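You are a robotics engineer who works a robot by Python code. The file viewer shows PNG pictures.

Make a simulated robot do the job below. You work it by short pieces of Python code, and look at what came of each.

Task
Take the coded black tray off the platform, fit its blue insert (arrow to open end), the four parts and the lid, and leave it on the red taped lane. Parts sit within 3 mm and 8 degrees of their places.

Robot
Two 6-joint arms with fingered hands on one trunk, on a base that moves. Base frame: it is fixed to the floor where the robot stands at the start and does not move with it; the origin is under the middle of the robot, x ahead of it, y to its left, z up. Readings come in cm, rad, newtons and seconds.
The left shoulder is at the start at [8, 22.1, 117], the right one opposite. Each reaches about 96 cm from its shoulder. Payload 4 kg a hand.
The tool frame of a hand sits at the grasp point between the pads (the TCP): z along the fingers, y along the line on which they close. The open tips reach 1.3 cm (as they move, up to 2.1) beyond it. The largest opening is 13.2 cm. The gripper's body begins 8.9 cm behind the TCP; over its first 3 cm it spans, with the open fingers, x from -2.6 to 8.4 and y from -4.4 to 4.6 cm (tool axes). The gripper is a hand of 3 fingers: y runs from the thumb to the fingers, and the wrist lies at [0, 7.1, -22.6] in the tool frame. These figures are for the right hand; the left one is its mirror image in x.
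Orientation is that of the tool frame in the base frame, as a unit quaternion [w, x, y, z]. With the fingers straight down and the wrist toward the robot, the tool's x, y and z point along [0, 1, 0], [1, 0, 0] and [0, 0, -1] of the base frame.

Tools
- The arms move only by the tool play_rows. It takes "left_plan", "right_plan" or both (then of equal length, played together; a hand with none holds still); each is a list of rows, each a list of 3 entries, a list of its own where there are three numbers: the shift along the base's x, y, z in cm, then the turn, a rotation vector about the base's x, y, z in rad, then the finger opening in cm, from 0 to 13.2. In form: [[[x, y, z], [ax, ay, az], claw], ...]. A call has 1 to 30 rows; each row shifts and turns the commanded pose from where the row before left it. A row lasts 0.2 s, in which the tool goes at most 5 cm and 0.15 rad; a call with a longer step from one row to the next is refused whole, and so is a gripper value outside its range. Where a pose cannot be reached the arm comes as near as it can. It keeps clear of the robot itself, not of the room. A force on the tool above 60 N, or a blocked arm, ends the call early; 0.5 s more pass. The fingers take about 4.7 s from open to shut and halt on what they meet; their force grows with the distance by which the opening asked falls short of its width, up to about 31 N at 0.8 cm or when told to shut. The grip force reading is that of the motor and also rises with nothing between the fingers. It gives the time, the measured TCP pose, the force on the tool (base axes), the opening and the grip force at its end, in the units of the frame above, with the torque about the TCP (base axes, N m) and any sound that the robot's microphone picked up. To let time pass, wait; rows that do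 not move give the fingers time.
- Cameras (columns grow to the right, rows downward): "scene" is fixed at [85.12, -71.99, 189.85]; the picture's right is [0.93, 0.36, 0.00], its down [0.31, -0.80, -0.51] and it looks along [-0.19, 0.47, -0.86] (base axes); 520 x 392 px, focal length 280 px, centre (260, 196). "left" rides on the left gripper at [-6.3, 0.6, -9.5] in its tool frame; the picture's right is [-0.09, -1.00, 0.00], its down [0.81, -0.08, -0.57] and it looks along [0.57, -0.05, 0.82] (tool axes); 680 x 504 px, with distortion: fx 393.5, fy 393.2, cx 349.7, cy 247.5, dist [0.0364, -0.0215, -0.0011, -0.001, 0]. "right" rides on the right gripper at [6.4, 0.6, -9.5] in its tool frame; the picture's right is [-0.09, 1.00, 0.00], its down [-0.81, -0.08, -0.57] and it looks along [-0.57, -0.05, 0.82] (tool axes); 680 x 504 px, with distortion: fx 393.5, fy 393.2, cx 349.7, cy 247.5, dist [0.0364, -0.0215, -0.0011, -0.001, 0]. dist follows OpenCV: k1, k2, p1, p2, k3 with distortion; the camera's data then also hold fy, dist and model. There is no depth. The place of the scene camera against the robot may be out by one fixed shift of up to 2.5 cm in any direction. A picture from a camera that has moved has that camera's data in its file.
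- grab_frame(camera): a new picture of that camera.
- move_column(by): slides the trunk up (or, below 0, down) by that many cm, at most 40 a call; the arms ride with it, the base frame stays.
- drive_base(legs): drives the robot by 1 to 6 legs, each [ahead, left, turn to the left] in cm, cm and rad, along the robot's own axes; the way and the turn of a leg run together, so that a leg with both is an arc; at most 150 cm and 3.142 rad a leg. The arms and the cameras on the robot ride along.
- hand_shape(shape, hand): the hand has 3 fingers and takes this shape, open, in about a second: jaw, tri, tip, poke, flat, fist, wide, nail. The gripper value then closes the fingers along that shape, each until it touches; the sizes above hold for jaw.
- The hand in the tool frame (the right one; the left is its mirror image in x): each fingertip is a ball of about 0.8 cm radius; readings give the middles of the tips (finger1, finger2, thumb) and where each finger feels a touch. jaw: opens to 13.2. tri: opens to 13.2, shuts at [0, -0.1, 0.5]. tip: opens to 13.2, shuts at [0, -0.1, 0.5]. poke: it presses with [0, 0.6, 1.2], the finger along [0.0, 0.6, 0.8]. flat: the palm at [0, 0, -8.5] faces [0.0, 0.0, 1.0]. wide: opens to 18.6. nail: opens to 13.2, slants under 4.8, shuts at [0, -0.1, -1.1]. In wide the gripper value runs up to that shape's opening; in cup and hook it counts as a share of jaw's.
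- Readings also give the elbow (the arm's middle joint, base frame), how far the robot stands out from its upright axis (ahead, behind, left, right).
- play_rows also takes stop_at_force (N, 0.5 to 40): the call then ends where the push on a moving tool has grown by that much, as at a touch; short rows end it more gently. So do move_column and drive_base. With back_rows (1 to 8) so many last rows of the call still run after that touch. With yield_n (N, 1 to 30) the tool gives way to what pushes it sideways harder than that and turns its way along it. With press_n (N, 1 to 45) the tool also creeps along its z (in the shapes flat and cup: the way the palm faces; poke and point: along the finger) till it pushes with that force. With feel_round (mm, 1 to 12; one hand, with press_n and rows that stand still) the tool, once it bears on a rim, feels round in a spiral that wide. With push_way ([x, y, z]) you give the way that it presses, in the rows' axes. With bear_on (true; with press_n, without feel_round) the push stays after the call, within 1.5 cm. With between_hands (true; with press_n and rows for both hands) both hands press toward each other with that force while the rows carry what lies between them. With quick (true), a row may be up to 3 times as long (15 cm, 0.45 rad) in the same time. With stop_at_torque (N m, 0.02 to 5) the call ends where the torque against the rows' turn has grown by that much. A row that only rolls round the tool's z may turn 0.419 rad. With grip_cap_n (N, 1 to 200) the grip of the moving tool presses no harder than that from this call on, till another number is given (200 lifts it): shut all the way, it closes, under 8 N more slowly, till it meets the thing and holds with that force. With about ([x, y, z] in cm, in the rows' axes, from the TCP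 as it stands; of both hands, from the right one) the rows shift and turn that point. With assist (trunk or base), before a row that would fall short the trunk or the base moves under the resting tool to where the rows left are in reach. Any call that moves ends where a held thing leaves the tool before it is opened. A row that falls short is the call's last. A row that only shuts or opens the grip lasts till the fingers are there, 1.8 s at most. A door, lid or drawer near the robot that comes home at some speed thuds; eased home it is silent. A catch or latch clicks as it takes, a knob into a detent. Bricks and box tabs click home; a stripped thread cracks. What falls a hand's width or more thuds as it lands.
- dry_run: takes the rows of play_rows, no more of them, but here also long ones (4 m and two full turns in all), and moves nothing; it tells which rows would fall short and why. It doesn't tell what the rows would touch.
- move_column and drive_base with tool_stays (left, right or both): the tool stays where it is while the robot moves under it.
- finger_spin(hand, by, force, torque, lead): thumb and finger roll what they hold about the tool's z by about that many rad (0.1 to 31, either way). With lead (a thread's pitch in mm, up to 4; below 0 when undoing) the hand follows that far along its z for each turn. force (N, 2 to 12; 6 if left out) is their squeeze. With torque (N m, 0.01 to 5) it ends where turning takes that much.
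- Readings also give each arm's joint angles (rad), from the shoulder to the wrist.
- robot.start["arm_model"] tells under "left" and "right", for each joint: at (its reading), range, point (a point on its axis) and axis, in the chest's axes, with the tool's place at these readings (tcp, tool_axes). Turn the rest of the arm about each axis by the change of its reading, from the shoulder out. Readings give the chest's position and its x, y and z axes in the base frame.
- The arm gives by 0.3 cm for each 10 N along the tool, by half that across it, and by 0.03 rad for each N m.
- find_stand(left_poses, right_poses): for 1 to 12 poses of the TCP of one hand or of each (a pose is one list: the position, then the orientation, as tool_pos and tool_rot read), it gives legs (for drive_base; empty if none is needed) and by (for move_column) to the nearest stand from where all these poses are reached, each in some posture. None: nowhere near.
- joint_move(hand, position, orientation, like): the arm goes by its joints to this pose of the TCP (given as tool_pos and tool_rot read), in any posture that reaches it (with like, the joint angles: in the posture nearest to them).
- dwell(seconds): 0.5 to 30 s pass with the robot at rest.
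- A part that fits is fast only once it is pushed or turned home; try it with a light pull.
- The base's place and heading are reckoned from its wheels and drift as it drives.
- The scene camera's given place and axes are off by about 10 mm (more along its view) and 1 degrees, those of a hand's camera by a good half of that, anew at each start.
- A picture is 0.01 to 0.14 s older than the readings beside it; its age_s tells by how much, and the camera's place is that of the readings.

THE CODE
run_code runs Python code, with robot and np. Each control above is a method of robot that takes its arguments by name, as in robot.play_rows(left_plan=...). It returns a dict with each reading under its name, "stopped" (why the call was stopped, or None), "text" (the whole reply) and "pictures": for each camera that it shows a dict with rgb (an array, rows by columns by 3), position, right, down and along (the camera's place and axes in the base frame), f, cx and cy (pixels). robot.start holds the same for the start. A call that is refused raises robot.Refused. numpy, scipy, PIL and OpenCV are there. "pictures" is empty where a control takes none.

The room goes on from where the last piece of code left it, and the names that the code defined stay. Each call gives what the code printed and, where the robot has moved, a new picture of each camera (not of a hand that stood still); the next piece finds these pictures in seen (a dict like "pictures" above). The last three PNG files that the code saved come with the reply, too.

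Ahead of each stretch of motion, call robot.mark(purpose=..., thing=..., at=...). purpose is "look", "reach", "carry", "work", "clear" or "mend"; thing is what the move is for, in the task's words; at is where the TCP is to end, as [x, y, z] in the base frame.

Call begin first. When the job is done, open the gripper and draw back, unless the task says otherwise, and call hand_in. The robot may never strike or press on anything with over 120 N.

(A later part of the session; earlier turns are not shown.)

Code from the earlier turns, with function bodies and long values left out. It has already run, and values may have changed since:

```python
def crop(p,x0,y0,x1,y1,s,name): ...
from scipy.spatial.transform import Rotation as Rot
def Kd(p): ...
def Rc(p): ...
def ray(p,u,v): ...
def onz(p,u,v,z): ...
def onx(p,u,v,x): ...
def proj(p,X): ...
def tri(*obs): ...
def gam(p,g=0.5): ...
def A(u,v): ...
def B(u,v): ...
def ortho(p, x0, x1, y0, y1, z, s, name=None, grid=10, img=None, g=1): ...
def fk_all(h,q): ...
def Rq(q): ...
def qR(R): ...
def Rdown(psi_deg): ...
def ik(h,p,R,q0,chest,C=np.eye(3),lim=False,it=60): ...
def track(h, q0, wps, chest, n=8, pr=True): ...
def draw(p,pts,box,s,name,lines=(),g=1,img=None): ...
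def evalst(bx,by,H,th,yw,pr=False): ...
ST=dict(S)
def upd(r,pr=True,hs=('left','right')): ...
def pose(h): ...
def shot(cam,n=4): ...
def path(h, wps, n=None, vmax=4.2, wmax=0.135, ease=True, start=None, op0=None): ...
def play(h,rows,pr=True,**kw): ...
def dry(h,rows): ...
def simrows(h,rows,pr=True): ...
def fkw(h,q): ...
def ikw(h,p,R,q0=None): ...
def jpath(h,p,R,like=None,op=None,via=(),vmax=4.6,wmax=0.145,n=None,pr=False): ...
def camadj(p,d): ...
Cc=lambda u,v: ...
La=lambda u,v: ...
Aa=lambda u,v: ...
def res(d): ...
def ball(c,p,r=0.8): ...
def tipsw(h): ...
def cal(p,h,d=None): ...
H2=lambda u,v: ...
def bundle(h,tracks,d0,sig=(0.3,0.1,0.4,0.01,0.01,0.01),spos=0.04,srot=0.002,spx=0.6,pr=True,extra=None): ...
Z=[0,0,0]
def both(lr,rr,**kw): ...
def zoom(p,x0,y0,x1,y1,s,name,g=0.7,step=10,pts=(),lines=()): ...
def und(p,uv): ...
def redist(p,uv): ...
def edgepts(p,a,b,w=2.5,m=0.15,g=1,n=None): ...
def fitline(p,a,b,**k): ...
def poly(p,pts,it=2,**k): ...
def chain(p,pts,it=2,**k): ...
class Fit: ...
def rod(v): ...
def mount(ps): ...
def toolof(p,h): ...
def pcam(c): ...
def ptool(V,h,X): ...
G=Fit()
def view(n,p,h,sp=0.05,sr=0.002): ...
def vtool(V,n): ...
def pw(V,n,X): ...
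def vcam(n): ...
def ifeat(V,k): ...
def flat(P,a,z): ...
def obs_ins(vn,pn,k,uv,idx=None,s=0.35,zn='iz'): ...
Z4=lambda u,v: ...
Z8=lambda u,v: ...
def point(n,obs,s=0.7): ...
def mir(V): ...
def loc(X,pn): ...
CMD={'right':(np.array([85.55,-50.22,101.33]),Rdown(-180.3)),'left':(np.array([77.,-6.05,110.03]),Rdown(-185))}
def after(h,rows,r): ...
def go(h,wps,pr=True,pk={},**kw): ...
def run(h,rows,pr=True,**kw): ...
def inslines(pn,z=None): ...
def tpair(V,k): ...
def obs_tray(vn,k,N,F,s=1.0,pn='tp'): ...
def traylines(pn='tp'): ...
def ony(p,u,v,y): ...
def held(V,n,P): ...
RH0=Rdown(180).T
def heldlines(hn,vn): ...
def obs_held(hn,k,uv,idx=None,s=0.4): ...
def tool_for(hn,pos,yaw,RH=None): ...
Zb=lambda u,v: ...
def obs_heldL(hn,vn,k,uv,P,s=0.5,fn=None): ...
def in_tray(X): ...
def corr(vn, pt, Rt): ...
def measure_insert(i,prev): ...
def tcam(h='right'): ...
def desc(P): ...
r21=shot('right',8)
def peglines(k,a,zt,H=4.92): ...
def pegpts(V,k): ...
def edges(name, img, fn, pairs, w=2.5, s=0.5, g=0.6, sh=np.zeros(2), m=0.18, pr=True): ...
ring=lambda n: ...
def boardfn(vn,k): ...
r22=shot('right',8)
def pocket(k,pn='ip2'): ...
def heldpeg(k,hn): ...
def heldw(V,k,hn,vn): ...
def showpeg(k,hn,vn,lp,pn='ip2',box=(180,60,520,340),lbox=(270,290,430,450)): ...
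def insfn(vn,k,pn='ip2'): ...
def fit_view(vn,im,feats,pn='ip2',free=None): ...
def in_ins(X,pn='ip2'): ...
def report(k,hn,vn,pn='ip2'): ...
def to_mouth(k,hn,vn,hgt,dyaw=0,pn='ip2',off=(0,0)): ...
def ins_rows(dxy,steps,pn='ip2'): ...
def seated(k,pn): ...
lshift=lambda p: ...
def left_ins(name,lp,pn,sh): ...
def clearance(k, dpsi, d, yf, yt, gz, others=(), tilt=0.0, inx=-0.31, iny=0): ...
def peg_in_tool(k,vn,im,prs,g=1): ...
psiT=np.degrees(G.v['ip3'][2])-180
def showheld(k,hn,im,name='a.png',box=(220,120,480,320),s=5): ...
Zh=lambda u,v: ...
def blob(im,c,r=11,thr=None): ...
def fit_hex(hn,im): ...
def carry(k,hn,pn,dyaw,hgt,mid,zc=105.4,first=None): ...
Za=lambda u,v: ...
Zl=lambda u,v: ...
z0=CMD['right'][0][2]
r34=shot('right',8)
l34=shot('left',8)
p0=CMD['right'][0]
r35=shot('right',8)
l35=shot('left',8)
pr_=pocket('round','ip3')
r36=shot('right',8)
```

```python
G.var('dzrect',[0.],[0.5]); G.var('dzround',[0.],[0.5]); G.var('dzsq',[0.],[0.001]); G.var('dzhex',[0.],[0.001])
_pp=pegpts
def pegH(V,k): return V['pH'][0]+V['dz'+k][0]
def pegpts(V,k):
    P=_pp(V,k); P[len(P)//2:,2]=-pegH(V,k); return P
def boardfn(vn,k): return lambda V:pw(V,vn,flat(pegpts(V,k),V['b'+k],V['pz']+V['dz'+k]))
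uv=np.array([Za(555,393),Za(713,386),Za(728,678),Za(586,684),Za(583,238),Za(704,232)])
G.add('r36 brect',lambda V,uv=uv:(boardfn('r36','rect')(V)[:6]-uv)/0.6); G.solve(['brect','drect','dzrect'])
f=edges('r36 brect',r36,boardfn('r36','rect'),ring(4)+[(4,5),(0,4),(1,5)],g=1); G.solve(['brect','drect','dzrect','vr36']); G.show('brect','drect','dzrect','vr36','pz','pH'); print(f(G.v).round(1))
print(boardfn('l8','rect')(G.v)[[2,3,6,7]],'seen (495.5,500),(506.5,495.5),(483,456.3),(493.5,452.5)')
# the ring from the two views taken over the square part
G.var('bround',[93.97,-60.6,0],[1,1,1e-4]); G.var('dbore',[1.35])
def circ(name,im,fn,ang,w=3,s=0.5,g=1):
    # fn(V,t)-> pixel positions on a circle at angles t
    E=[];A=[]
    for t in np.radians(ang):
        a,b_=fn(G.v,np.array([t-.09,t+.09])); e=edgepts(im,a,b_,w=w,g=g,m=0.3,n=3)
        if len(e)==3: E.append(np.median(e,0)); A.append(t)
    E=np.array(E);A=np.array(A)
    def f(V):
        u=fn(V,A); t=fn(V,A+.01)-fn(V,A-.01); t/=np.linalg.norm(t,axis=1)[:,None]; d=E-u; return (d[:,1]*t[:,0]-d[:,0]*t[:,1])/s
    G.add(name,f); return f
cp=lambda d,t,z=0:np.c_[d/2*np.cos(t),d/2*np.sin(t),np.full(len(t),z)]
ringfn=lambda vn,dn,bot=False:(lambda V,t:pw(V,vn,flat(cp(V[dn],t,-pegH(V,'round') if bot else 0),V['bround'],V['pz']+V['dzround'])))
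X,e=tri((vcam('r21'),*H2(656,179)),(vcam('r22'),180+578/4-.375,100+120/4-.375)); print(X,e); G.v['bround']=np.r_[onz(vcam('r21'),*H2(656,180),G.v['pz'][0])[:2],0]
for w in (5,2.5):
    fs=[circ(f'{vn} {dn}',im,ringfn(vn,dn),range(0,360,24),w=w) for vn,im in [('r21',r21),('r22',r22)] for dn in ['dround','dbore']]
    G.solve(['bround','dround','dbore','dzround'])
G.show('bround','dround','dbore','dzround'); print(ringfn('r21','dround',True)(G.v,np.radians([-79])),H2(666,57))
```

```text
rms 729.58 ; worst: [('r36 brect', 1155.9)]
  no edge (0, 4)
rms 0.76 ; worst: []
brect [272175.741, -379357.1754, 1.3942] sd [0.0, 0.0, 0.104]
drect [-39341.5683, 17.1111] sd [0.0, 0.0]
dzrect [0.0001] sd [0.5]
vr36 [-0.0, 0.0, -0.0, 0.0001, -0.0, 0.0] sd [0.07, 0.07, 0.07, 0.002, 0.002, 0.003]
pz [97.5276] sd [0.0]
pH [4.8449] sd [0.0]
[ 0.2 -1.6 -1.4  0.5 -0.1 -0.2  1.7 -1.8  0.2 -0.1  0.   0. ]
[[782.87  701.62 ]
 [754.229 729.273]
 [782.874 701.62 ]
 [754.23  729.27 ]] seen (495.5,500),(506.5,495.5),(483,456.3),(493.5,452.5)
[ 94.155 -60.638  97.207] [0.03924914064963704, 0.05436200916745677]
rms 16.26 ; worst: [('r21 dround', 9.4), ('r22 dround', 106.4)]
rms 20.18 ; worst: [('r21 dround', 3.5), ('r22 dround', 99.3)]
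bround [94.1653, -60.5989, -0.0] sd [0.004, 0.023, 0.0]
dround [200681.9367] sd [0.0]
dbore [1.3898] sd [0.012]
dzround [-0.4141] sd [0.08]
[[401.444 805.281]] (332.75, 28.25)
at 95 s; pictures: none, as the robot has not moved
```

```python
G.var('drect',[1.35,2.85],[.3,.3]); G.var('brect',[93.7,-66.8,np.radians(42)],[2,2,1]); G.var('dround',[2.4],[.3]); G.v['vr36']=np.zeros(6)
G.add('r36 brect',lambda V,uv=uv:(boardfn('r36','rect')(V)[:6]-uv)/0.6); G.solve(['brect','drect','dzrect'])
f=edges('r36 brect',r36,boardfn('r36','rect'),ring(4)+[(4,5),(0,4),(1,5)],g=1); G.solve(['brect','drect','dzrect','vr36']); G.show('brect','drect','dzrect','vr36'); print(f(G.v).round(1))
print(boardfn('l8','rect')(G.v)[[2,3,6,7]],'seen (495.5,500),(506.5,495.5),(483,456.3),(493.5,452.5)')
for w in (5,2.5):
    fs=[circ(f'{vn} {dn}',im,ringfn(vn,dn),range(0,360,24),w=w) for vn,im in [('r21',r21),('r22',r22)] for dn in ['dround','dbore']]
    G.solve(['bround','dround','dbore','dzround'])
G.show('bround','dround','dbore','dzround'); print(ringfn('r21','dround',True)(G.v,np.radians([-79])),H2(666,57))
```

```text
rms 0.33 ; worst: []
rms 0.25 ; worst: []
brect [93.7053, -66.6917, 0.701] sd [0.076, 0.08, 0.01]
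drect [1.3818, 2.8887] sd [0.016, 0.031]
dzrect [-0.2727] sd [0.064]
vr36 [-0.0, -0.0001, 0.0008, -0.0001, -0.0004, 0.0] sd [0.07, 0.07, 0.07, 0.003, 0.003, 0.003]
[-0.1 -0.2 -0.3 -0.3  0.  -0.  -0.3 -0.4  0.   0.1  0.6  0.2 -0.6 -0. ]
[[494.045 502.423]
 [506.428 498.363]
 [481.406 456.58 ]
 [492.557 452.344]] seen (495.5,500),(506.5,495.5),(483,456.3),(493.5,452.5)
rms 0.43 ; worst: []
rms 0.43 ; worst: []
bround [94.166, -60.5968, 0.0] sd [0.003, 0.016, 0.0]
dround [2.4406] sd [0.014]
dbore [1.3912] sd [0.009]
dzround [-0.4264] sd [0.055]
[[328.99   28.653]] (332.75, 28.25)
at 95 s; pictures: none, as the robot has not moved
```

```python
b=G.v['brect']; zt=(G.v['pz']+G.v['dzrect'])[0]
pc,Rcmd=corr('r36',np.r_[b[:2],zt-0.15],Rdown(np.degrees(b[2])-180))
go('right',[(pc,Rcmd,2.3)],pk=dict(vmax=1.3))
r37=shot('right',8); view('r37',r37,'right',0.06,0.003)
dcmd=pc-np.array([93.8,-66.85,101.2])
G.add('36-37',lambda V,d=dcmd:(vtool(V,'r37')[0]-vtool(V,'r36')[0]-d)/0.04)
for w in (5,2.5):
    f=edges('r37 brect',r37,boardfn('r37','rect'),ring(4)+[(4,5),(0,4),(1,5)],g=1,w=w); G.solve(['brect','drect','dzrect','vr36','vr37'])
G.show('drect','dzrect','vr37')
def intool(k,vn):
    p,R=vtool(G.v,vn); b=G.v['b'+k]; h=np.r_[R.T@(np.r_[b[:2],G.v['pz']+G.v['dz'+k]]-p),Rot.from_matrix(R.T@rod([0,0,b[2]])@RH0.T).as_rotvec()]; print('peg in tool',h); return h
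h37=intool('rect','r37'); G.var('hrect',h37,[.08,.15,.03,.06,.04,.06]); showheld('rect','hrect',r37)
```

```text
t 97.3 stopped None chest [40.02, -11.45, 151.01]
  right [93.88, -66.51, 97.23] psi -140.2 z [ 0. -0. -1.] F [0.1, 0.5, 0.1] M [0.0, 0.01, 0.0] open 2.38 gf 0.1 q [0.749, 0.485, 0.0, 1.206, -2.45, 1.581, -1.4]
  cmd [ 93.907 -66.599  97.163] meas-cmd [-0.027  0.089  0.067] [-0.001 -0.002 -0.009] touch None []
rms 0.79 ; worst: [('36-37', 3.6), ('r37 brect', 2.4)]
rms 0.79 ; worst: [('36-37', 3.6), ('r37 brect', 2.3)]
drect [1.3857, 2.9296] sd [0.01, 0.023]
dzrect [-0.3146] sd [0.039]
vr37 [-0.0346, 0.0199, -0.0313, -0.001, -0.0017, 0.0002] sd [0.052, 0.048, 0.051, 0.003, 0.003, 0.003]
peg in tool [ 0.012  0.157 -0.027  0.002 -0.001  0.002]
at 97 s; pictures: scene, right, a.png
```

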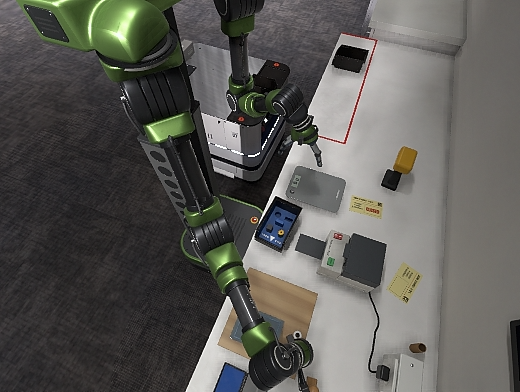

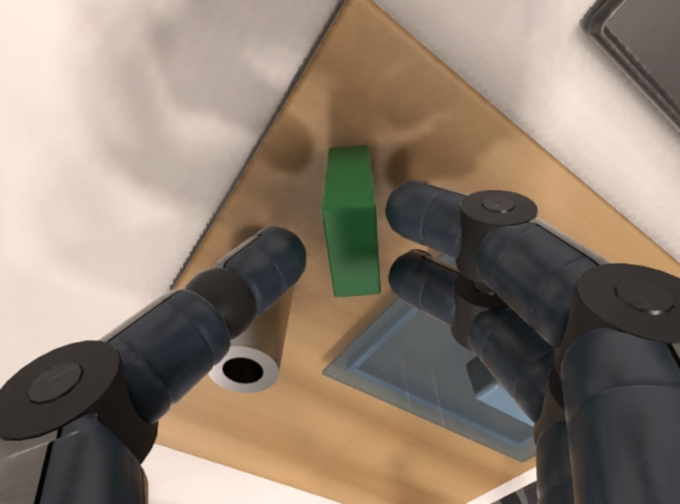

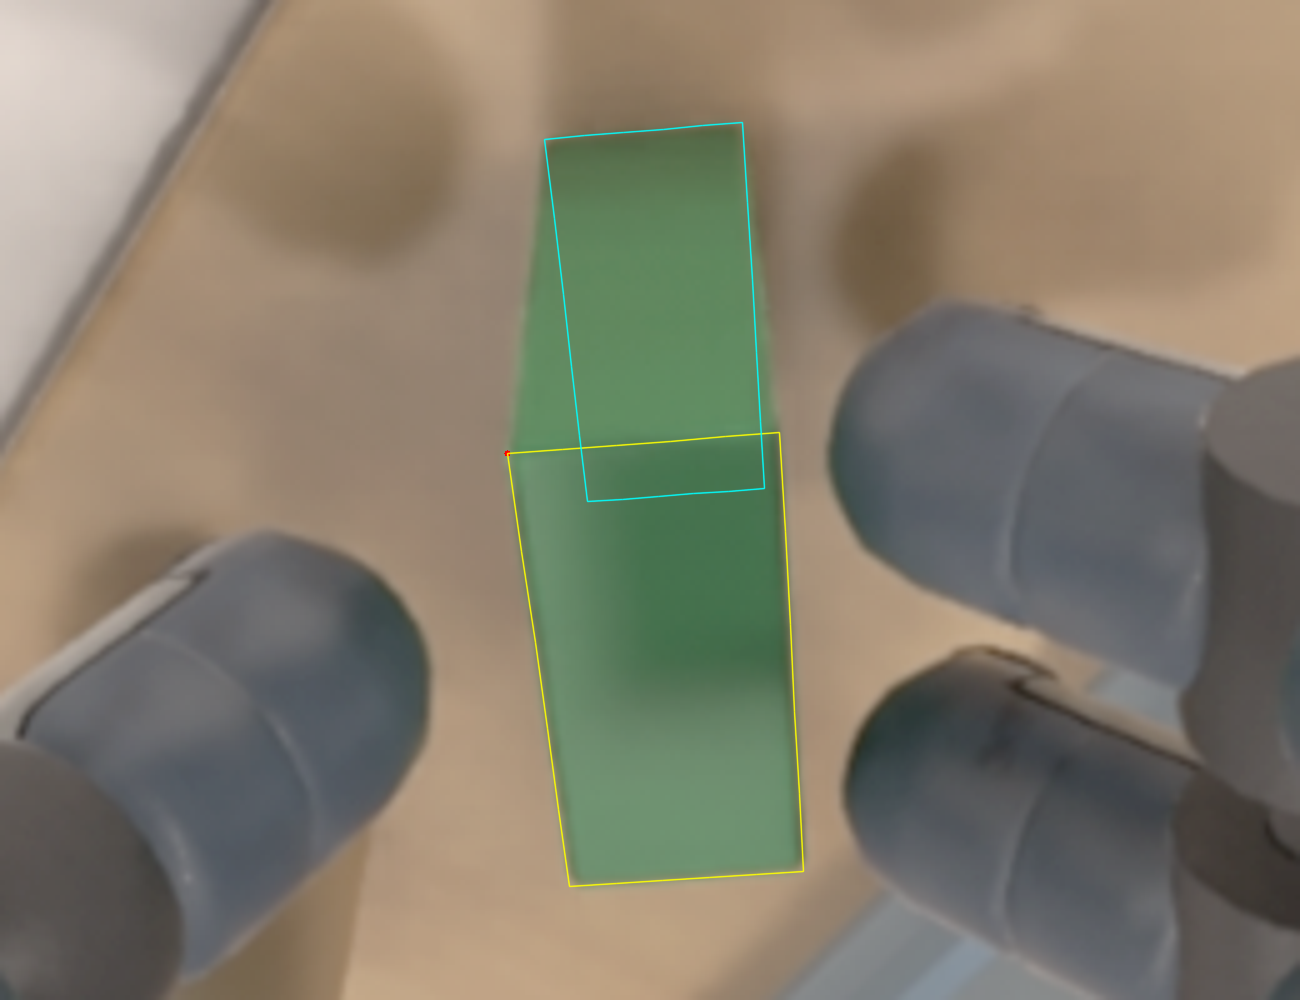

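```python
G.terms=[t for t in G.terms if t[0]!='36-37']
d=CMD['right'][1]@np.array([0.0,0.16,0.1])
r=run('right',[[d.tolist(),Z,2.0],[Z,Z,0.0],[Z,Z,0.0],[Z,Z,0.0]],grip_cap_n=8.5); print(r['right_fingertips'])
r38=shot('right',6)
pk=pocket('rect','ip3'); robot.mark(purpose='carry',thing='green part',at=[float(pk[0]),float(pk[1]),98.1])
if r['right_grasp_force']>4 and all(t is not None for t in r['right_touch']):
    r=run('right',[[[0,0,dz],Z,0.0] for dz in [0.3,0.7,0.9,0.5]])
r39=shot('right',8); G.var('hrect',h37+[0,-0.18,-0.1,0.03,0,0],[.08,.15,.04,.06,.04,.06]); showheld('rect','hrect',r39); showheld('rect','hrect',r38,'b.png')
```

```text
t 99.0 stopped None chest [40.02, -11.45, 151.01]
  right [93.84, -66.56, 96.99] psi -140.2 z [ 0. -0. -1.] F [0.5, 0.0, -1.1] M [0.01, 0.0, 0.0] open 1.26 gf 8.5 q [0.75, 0.483, 0.0, 1.204, -2.45, 1.581, -1.403]
  cmd [ 93.785 -66.702  97.063] meas-cmd [ 0.055  0.142 -0.073] [-0.001 -0.002 -0.009] touch [[1.12, 0.69, 0.49], [-1.24, 0.77, 0.51], [0.01, -0.74, 0.35]] []
[[1.14, 1.32, 0.57], [-1.16, 1.3, 0.47], [-0.03, -1.41, 0.24]]
t 100.2 stopped None chest [40.01, -11.45, 151.01]
  right [93.82, -66.71, 99.36] psi -140.2 z [ 0. -0. -1.] F [-0.1, -0.5, 0.3] M [0.02, -0.02, -0.02] open 1.26 gf 8.4 q [0.752, 0.485, 0.0, 1.269, -2.449, 1.632, -1.361]
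  cmd [ 93.785 -66.702  99.463] meas-cmd [ 0.035 -0.008 -0.103] [-0.001 -0.002 -0.009] touch [[1.0, 0.67, 0.47], [-1.15, 0.69, 0.5], [0.0, -0.69, 0.27]] []
at 100 s; pictures: scene, right, a.png, b.png
```

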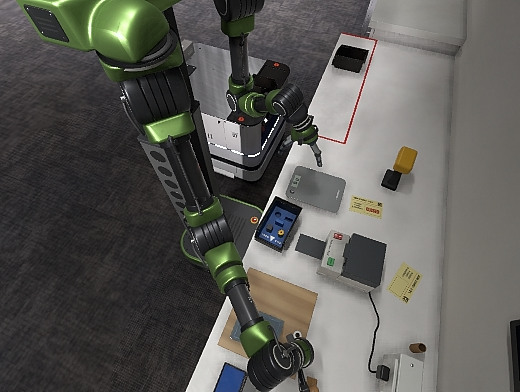

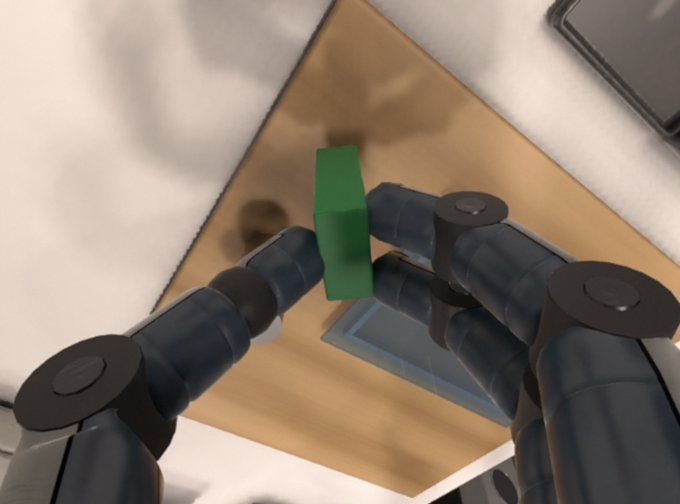

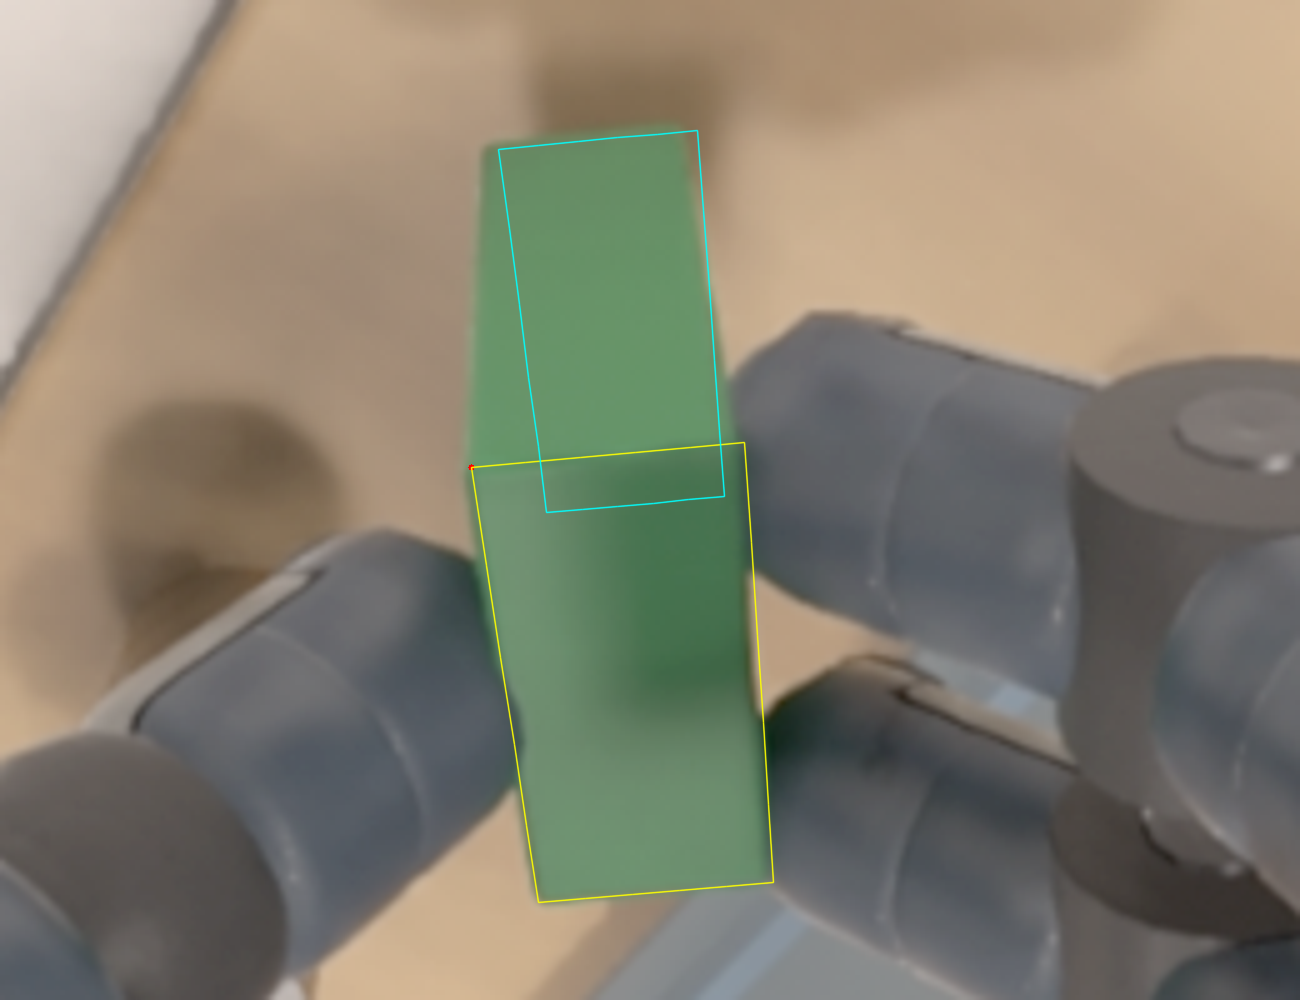

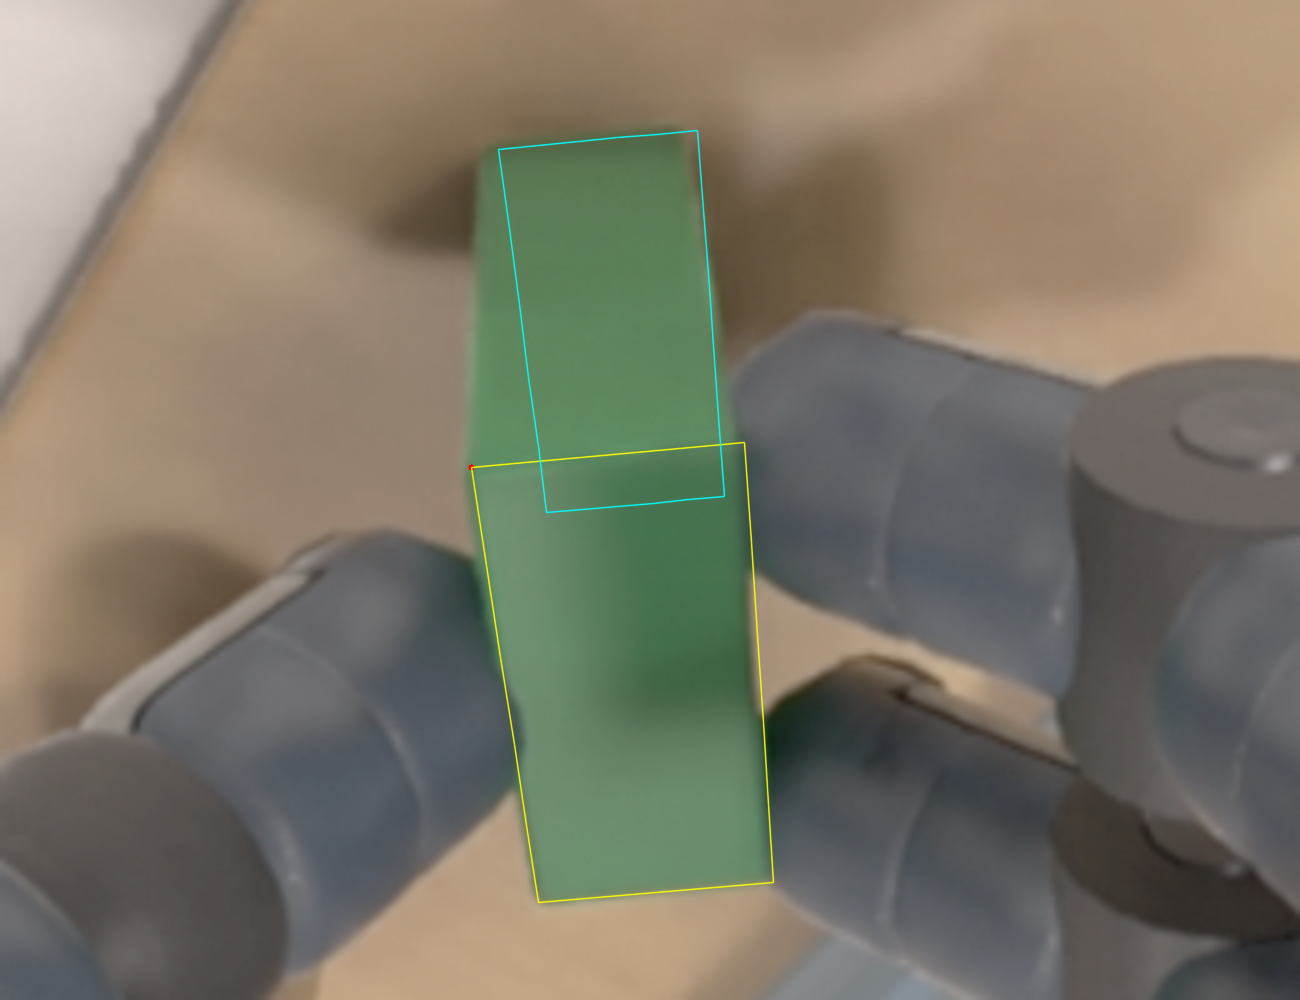

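```python
for w in (5,2.5):
    f=edges('r39 hrect',r39,heldpeg('rect','hrect'),[(0,1),(1,2),(2,3),(3,0,0,0.3),(3,0,0.55,1),(4,5),(0,4),(1,5)],g=1,w=w); G.solve(['hrect'],w<3)
G.show('hrect')
def to_mouth(k,hn,vn,hgt,dyaw=0,pn='ip3',off=(0,0)):
    a=G.v[pn]; P=pocket(k,pn)+rod([0,0,a[2]])@np.r_[off,0]
    return corr(vn,*tool_for(hn,P+[0,0,hgt+pegH(G.v,k)],a[2]+dyaw))
p0,R0=CMD['right']
rows=carry('rect','hrect','ip3',0,3.0,(86,-46),zc=105.5,first=[(p0+[-1.2,0.8,3.2],R0,0)]); r=run('right',rows)
r40=shot('right',8); l40=shot('left',8); view('r40',r40,'right',0.1,0.003)
showpeg('rect','hrect','r40',l40,'ip3',box=(180,60,620,380))
```

```text
rms 0.6 ; worst: []
hrect [0.0371, -0.0479, -0.1763, 0.047, 0.0096, -0.002] sd [0.02, 0.006, 0.031, 0.006, 0.004, 0.006]
[[ 93.469 -66.562 100.459]
 [ 92.844 -66.137 102.265]
 [ 91.986 -65.133 103.156]
 [ 91.141 -63.464 103.77 ]
 [ 90.306 -61.253 104.285]
 [ 89.483 -58.643 104.704]
 [ 88.673 -55.779 105.03 ]
 [ 87.876 -52.804 105.268]
 [ 87.093 -49.863 105.421]
 [ 86.325 -47.099 105.493]
 [ 85.566 -44.549 105.499]
 [ 84.787 -41.843 105.492]
 [ 84.    -39.015 105.474]
 [ 83.22  -36.158 105.444]
 [ 82.465 -33.366 105.396]
 [ 81.751 -30.73  105.329]
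 [ 81.094 -28.346 105.239]
 [ 80.511 -26.307 105.122]
 [ 80.011 -24.686 104.871]
 [ 79.784 -24.011 103.034]
 [ 79.784 -24.011 102.116]]
margins [0.36, 0.31, 0.26, 0.21, 0.16, 0.13, 0.1, 0.08, 0.06, 0.05, 0.05, 0.05, 0.06, 0.07, 0.09, 0.1, 0.12, 0.13, 0.14, 0.19, 0.21] q end [-0.11 -0.12  2.14 -2.49  1.8  -1.1 ] elbow [ 47. -34. 113.]
t 105.5 stopped None chest [40.0, -11.37, 150.98]
  right [79.74, -23.98, 102.14] psi -96.9 z [-0.013 -0.043 -0.999] F [0.5, 0.2, 0.8] M [0.01, 0.04, 0.01] open 1.18 gf 8.4 q [-0.108, -0.126, 0.0, 2.154, -2.487, 1.803, -1.107]
  cmd [ 79.784 -24.011 102.116] meas-cmd [-0.044  0.031  0.024] [ 0.002 -0.002 -0.   ] touch [[1.21, 0.64, 0.51], [-1.09, 0.63, 0.45], [-0.02, -0.84, 0.44]] []
at 106 s; pictures: scene, right, a.png, b.png
```

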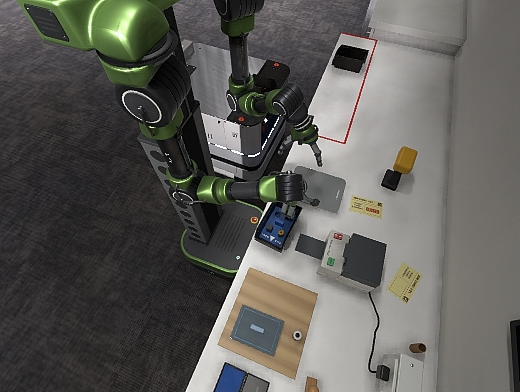

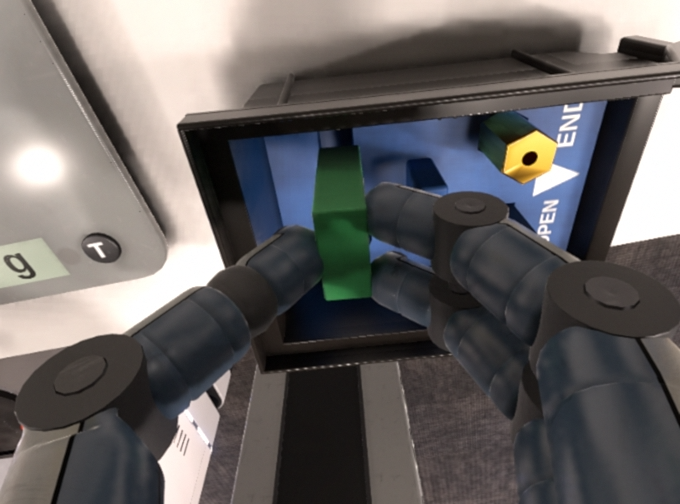

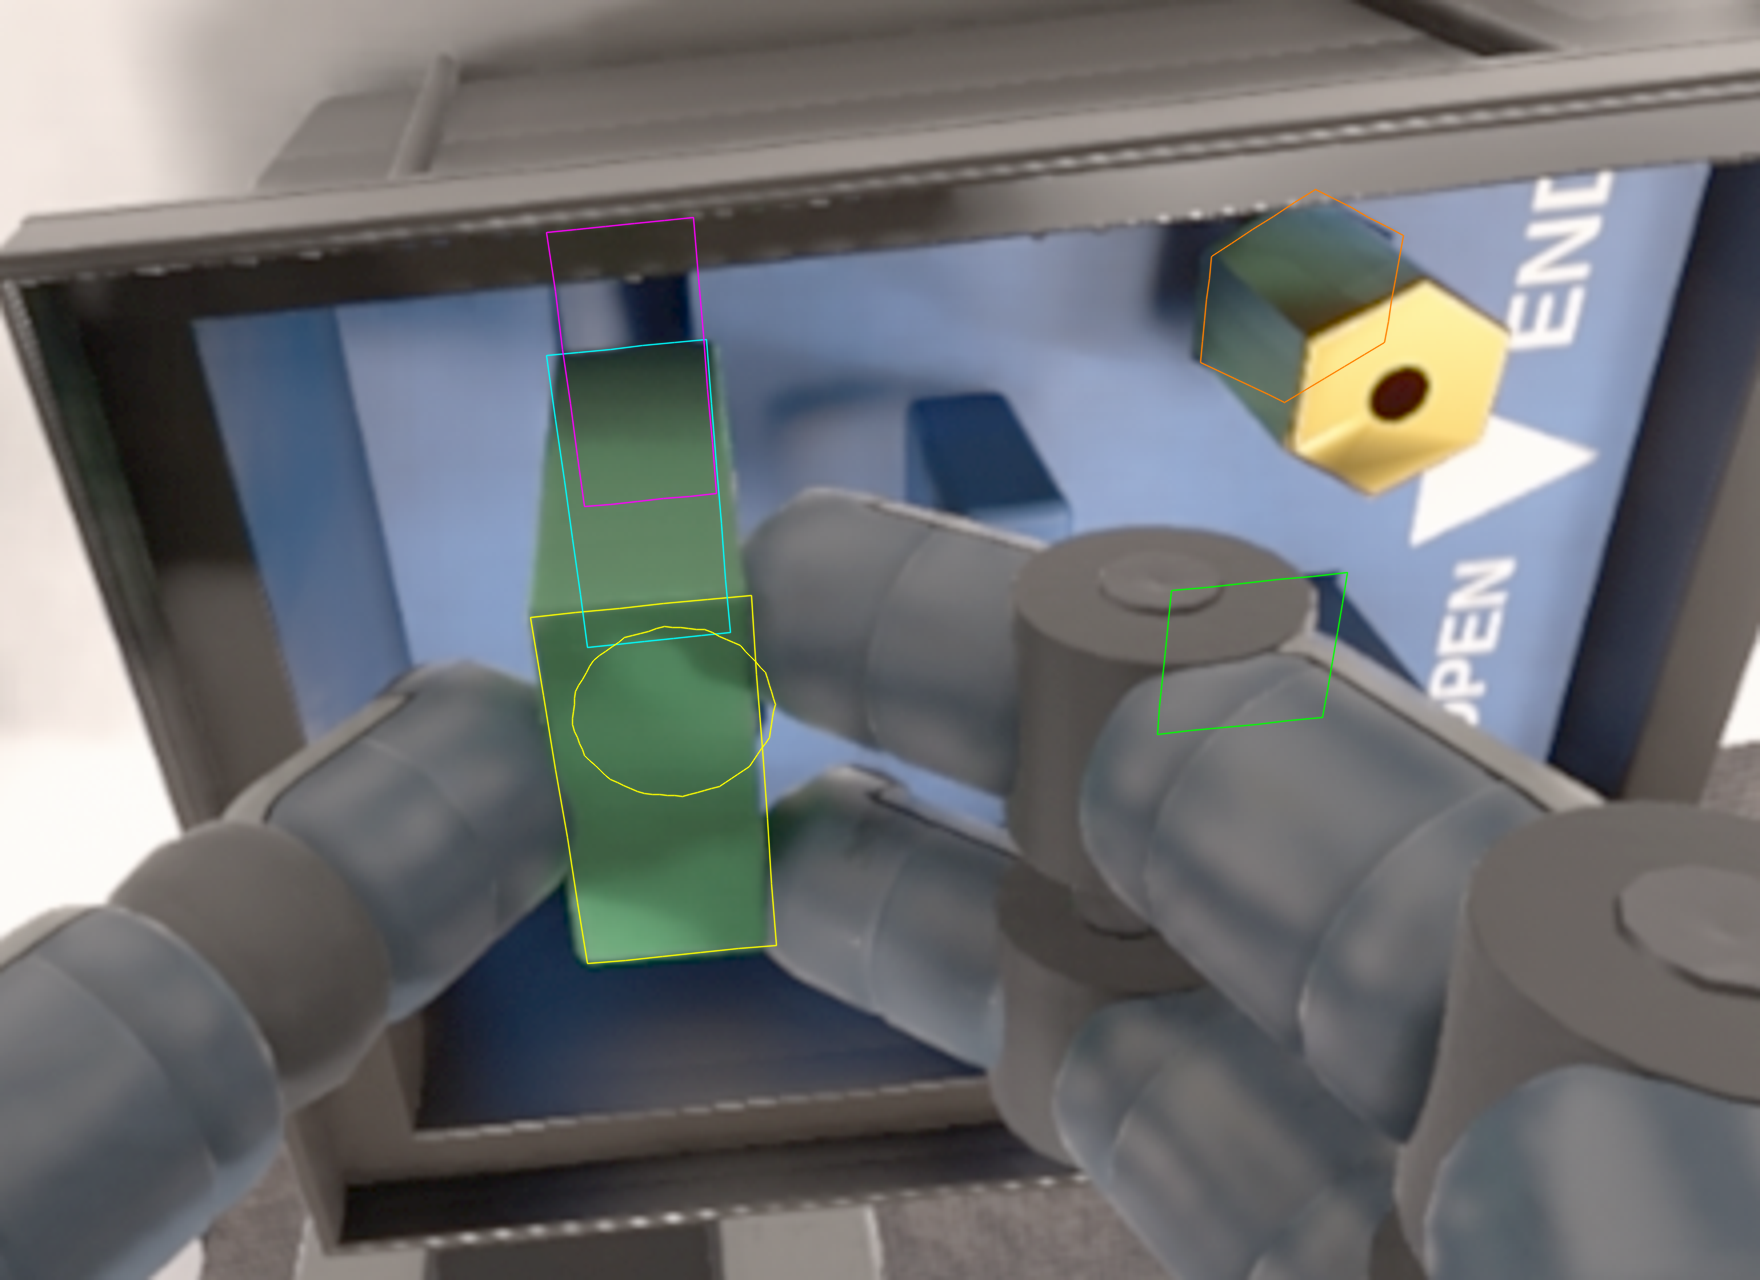

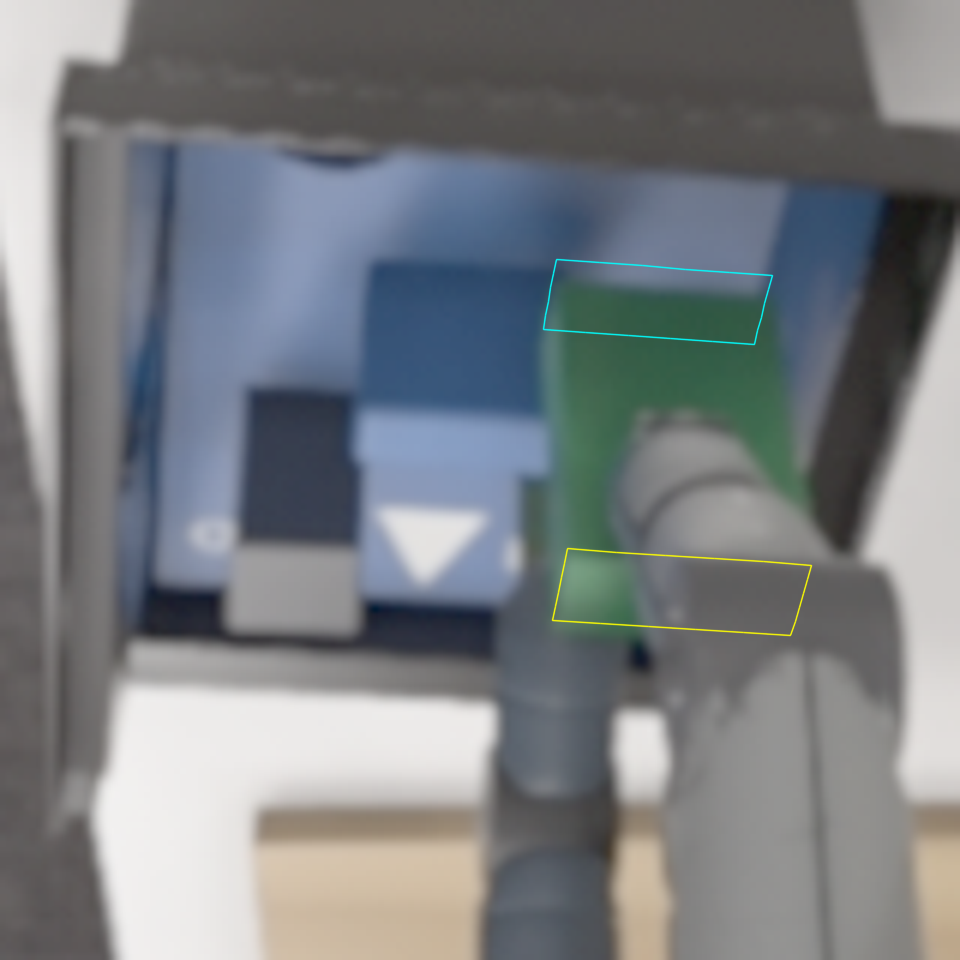

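```python
sh=lshift(l40); print(sh)
fit_view('r35',r35,{'rect':[(3,0,0.6,0.85)],'arrow':[(0,1),(1,2,0,0.3),(2,0,0.55,1)],'out':[(2,3,0.4,1),(3,0,0,0.15),(3,0,0.65,0.8),(1,2,0.1,0.5)]},'ip3')
fit_view('r40',r40,{'rect':[(1,2,0.2,0.42),(3,0,0.6,0.8)],'arrow':[(0,1,0.4,1),(1,2),(2,0,0,0.45)],'out':[(3,0,0.35,0.8),(1,2,0.15,0.85)]},'ip3')
point('hexin',[('r35',H2(670.5,400.5)),('r40',Za(1399,393)),('l12',tuple(np.array(Zl(586,597))-lshift(l35)))],0.5)
G.var('hrect2',G.v['hrect'],[.03,.06,.03,.03,.01,.02])
for w in (4,2.2):
    f1=edges('r40 hrect',r40,heldpeg('rect','hrect2'),[(0,1),(1,2),(2,3),(3,0,0,0.25),(4,5),(0,4,0.1,0.8),(1,5,0.3,1)],g=1,w=w,pr=w<3)
    f2=edges('l40 hrect',l40,lambda V:pw(V,'l12',heldw(V,'rect','hrect2','r40')),[(4,7),(0,4,0.3,1),(2,6,0.4,1)],w=w,sh=sh,s=0.6,g=1,pr=w<3)
    G.solve(['hrect2','vr40','vr35','Phexin'],w<3)
print(f1(G.v).round(1),f2(G.v).round(1)); G.show('hrect2','vr40','Phexin'); print('hex top vs pocket',in_ins(G.v['Phexin'],'ip3')-np.r_[G.v['ihex'][:2],0]); report('rect','hrect2','r40','ip3')
showpeg('rect','hrect2','r40',l40,'ip3')
```

```text
[0.118 0.592]
rms 0.53 ; worst: []
rms 0.42 ; worst: []
rms 0.61 ; worst: [('r40 hrect', 2.7)]
[-1.   0.2  0.9  0.  -0.2 -0.3  0.1 -0.2 -0.2 -0.1  0.8  0.1  0.9 -2.7] [-0.9 -1.3  0.2  0.5  0.2 -0.6]
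hrect2 [0.0546, -0.0834, -0.2002, 0.0269, 0.0066, 0.0111] sd [0.014, 0.008, 0.021, 0.009, 0.003, 0.008]
vr40 [-0.0053, -0.1033, 0.0777, 0.0027, -0.0013, -0.0017] sd [0.024, 0.023, 0.025, 0.003, 0.003, 0.002]
Phexin [78.9116, -31.0326, 97.1693] sd [0.02, 0.017, 0.034]
hex top vs pocket [-0.007 -0.029  2.774]
bottom vs pocket [-0.132 -0.001  3.359] tilt deg [ 0.88 -0.05] yaw -0.87
at 106 s; pictures: a.png, b.png
```

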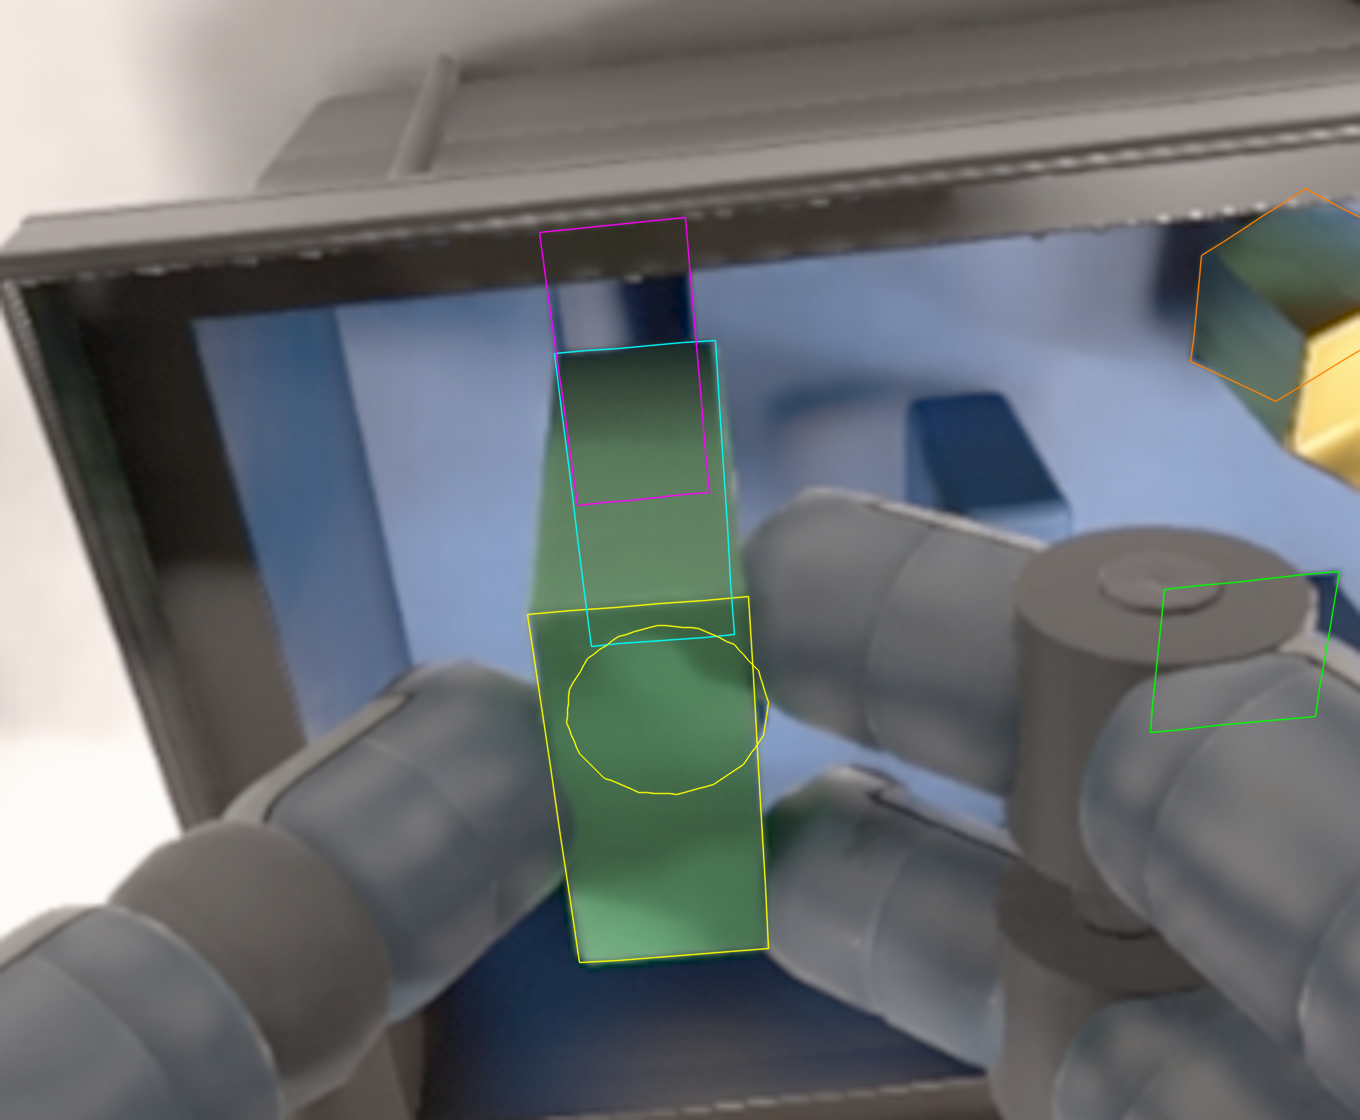

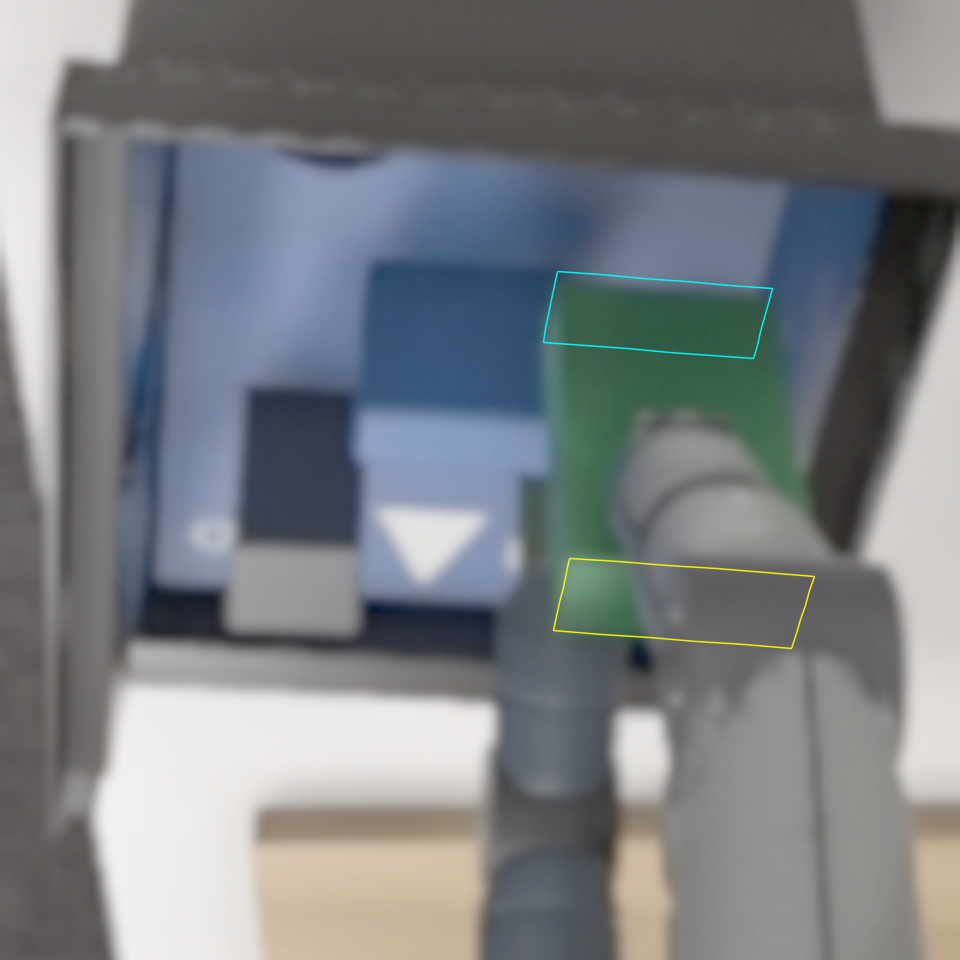

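```python
pc,Rcmd=to_mouth('rect','hrect2','r40',0.28); print(pc-CMD['right'][0])
go('right',[(pc,Rcmd,0)],pk=dict(n=4))
r41=shot('right',8); l41=shot('left',8); view('r41',r41,'right',0.1,0.003); sh=lshift(l41); G.v['vr41']=G.v['vr40']*0.6
c=blob(r41,blob(r41,pw(G.v,'r41',G.v['Phexin'])[0],r=12),r=11); print(c)
G.add('r41 hexin',lambda V,c=c:(pw(V,'r41',V['Phexin'])[0]-c)/0.4); G.solve(['vr41'])
showpeg('rect','hrect2','r41',l41,'ip3',box=(180,100,680,420))
```

```text
[ 0.004  0.059 -3.079]
t 106.8 stopped None chest [40.0, -11.37, 150.98]
  right [79.85, -23.87, 99.0] psi -96.4 z [-0.01  -0.034 -0.999] F [-0.1, -0.7, 0.6] M [-0.03, 0.03, -0.02] open 1.18 gf 8.9 q [-0.101, -0.152, 0.0, 2.082, -2.484, 1.728, -1.178]
  cmd [ 79.788 -23.952  99.037] meas-cmd [ 0.062  0.082 -0.037] [-0.004 -0.002 -0.007] touch [[1.2, 0.6, 0.47], [-1.06, 0.56, 0.52], [0.0, -0.82, 0.41]] []
[574.295 200.129]
rms 0.26 ; worst: []
at 107 s; pictures: scene, right, a.png, b.png
```

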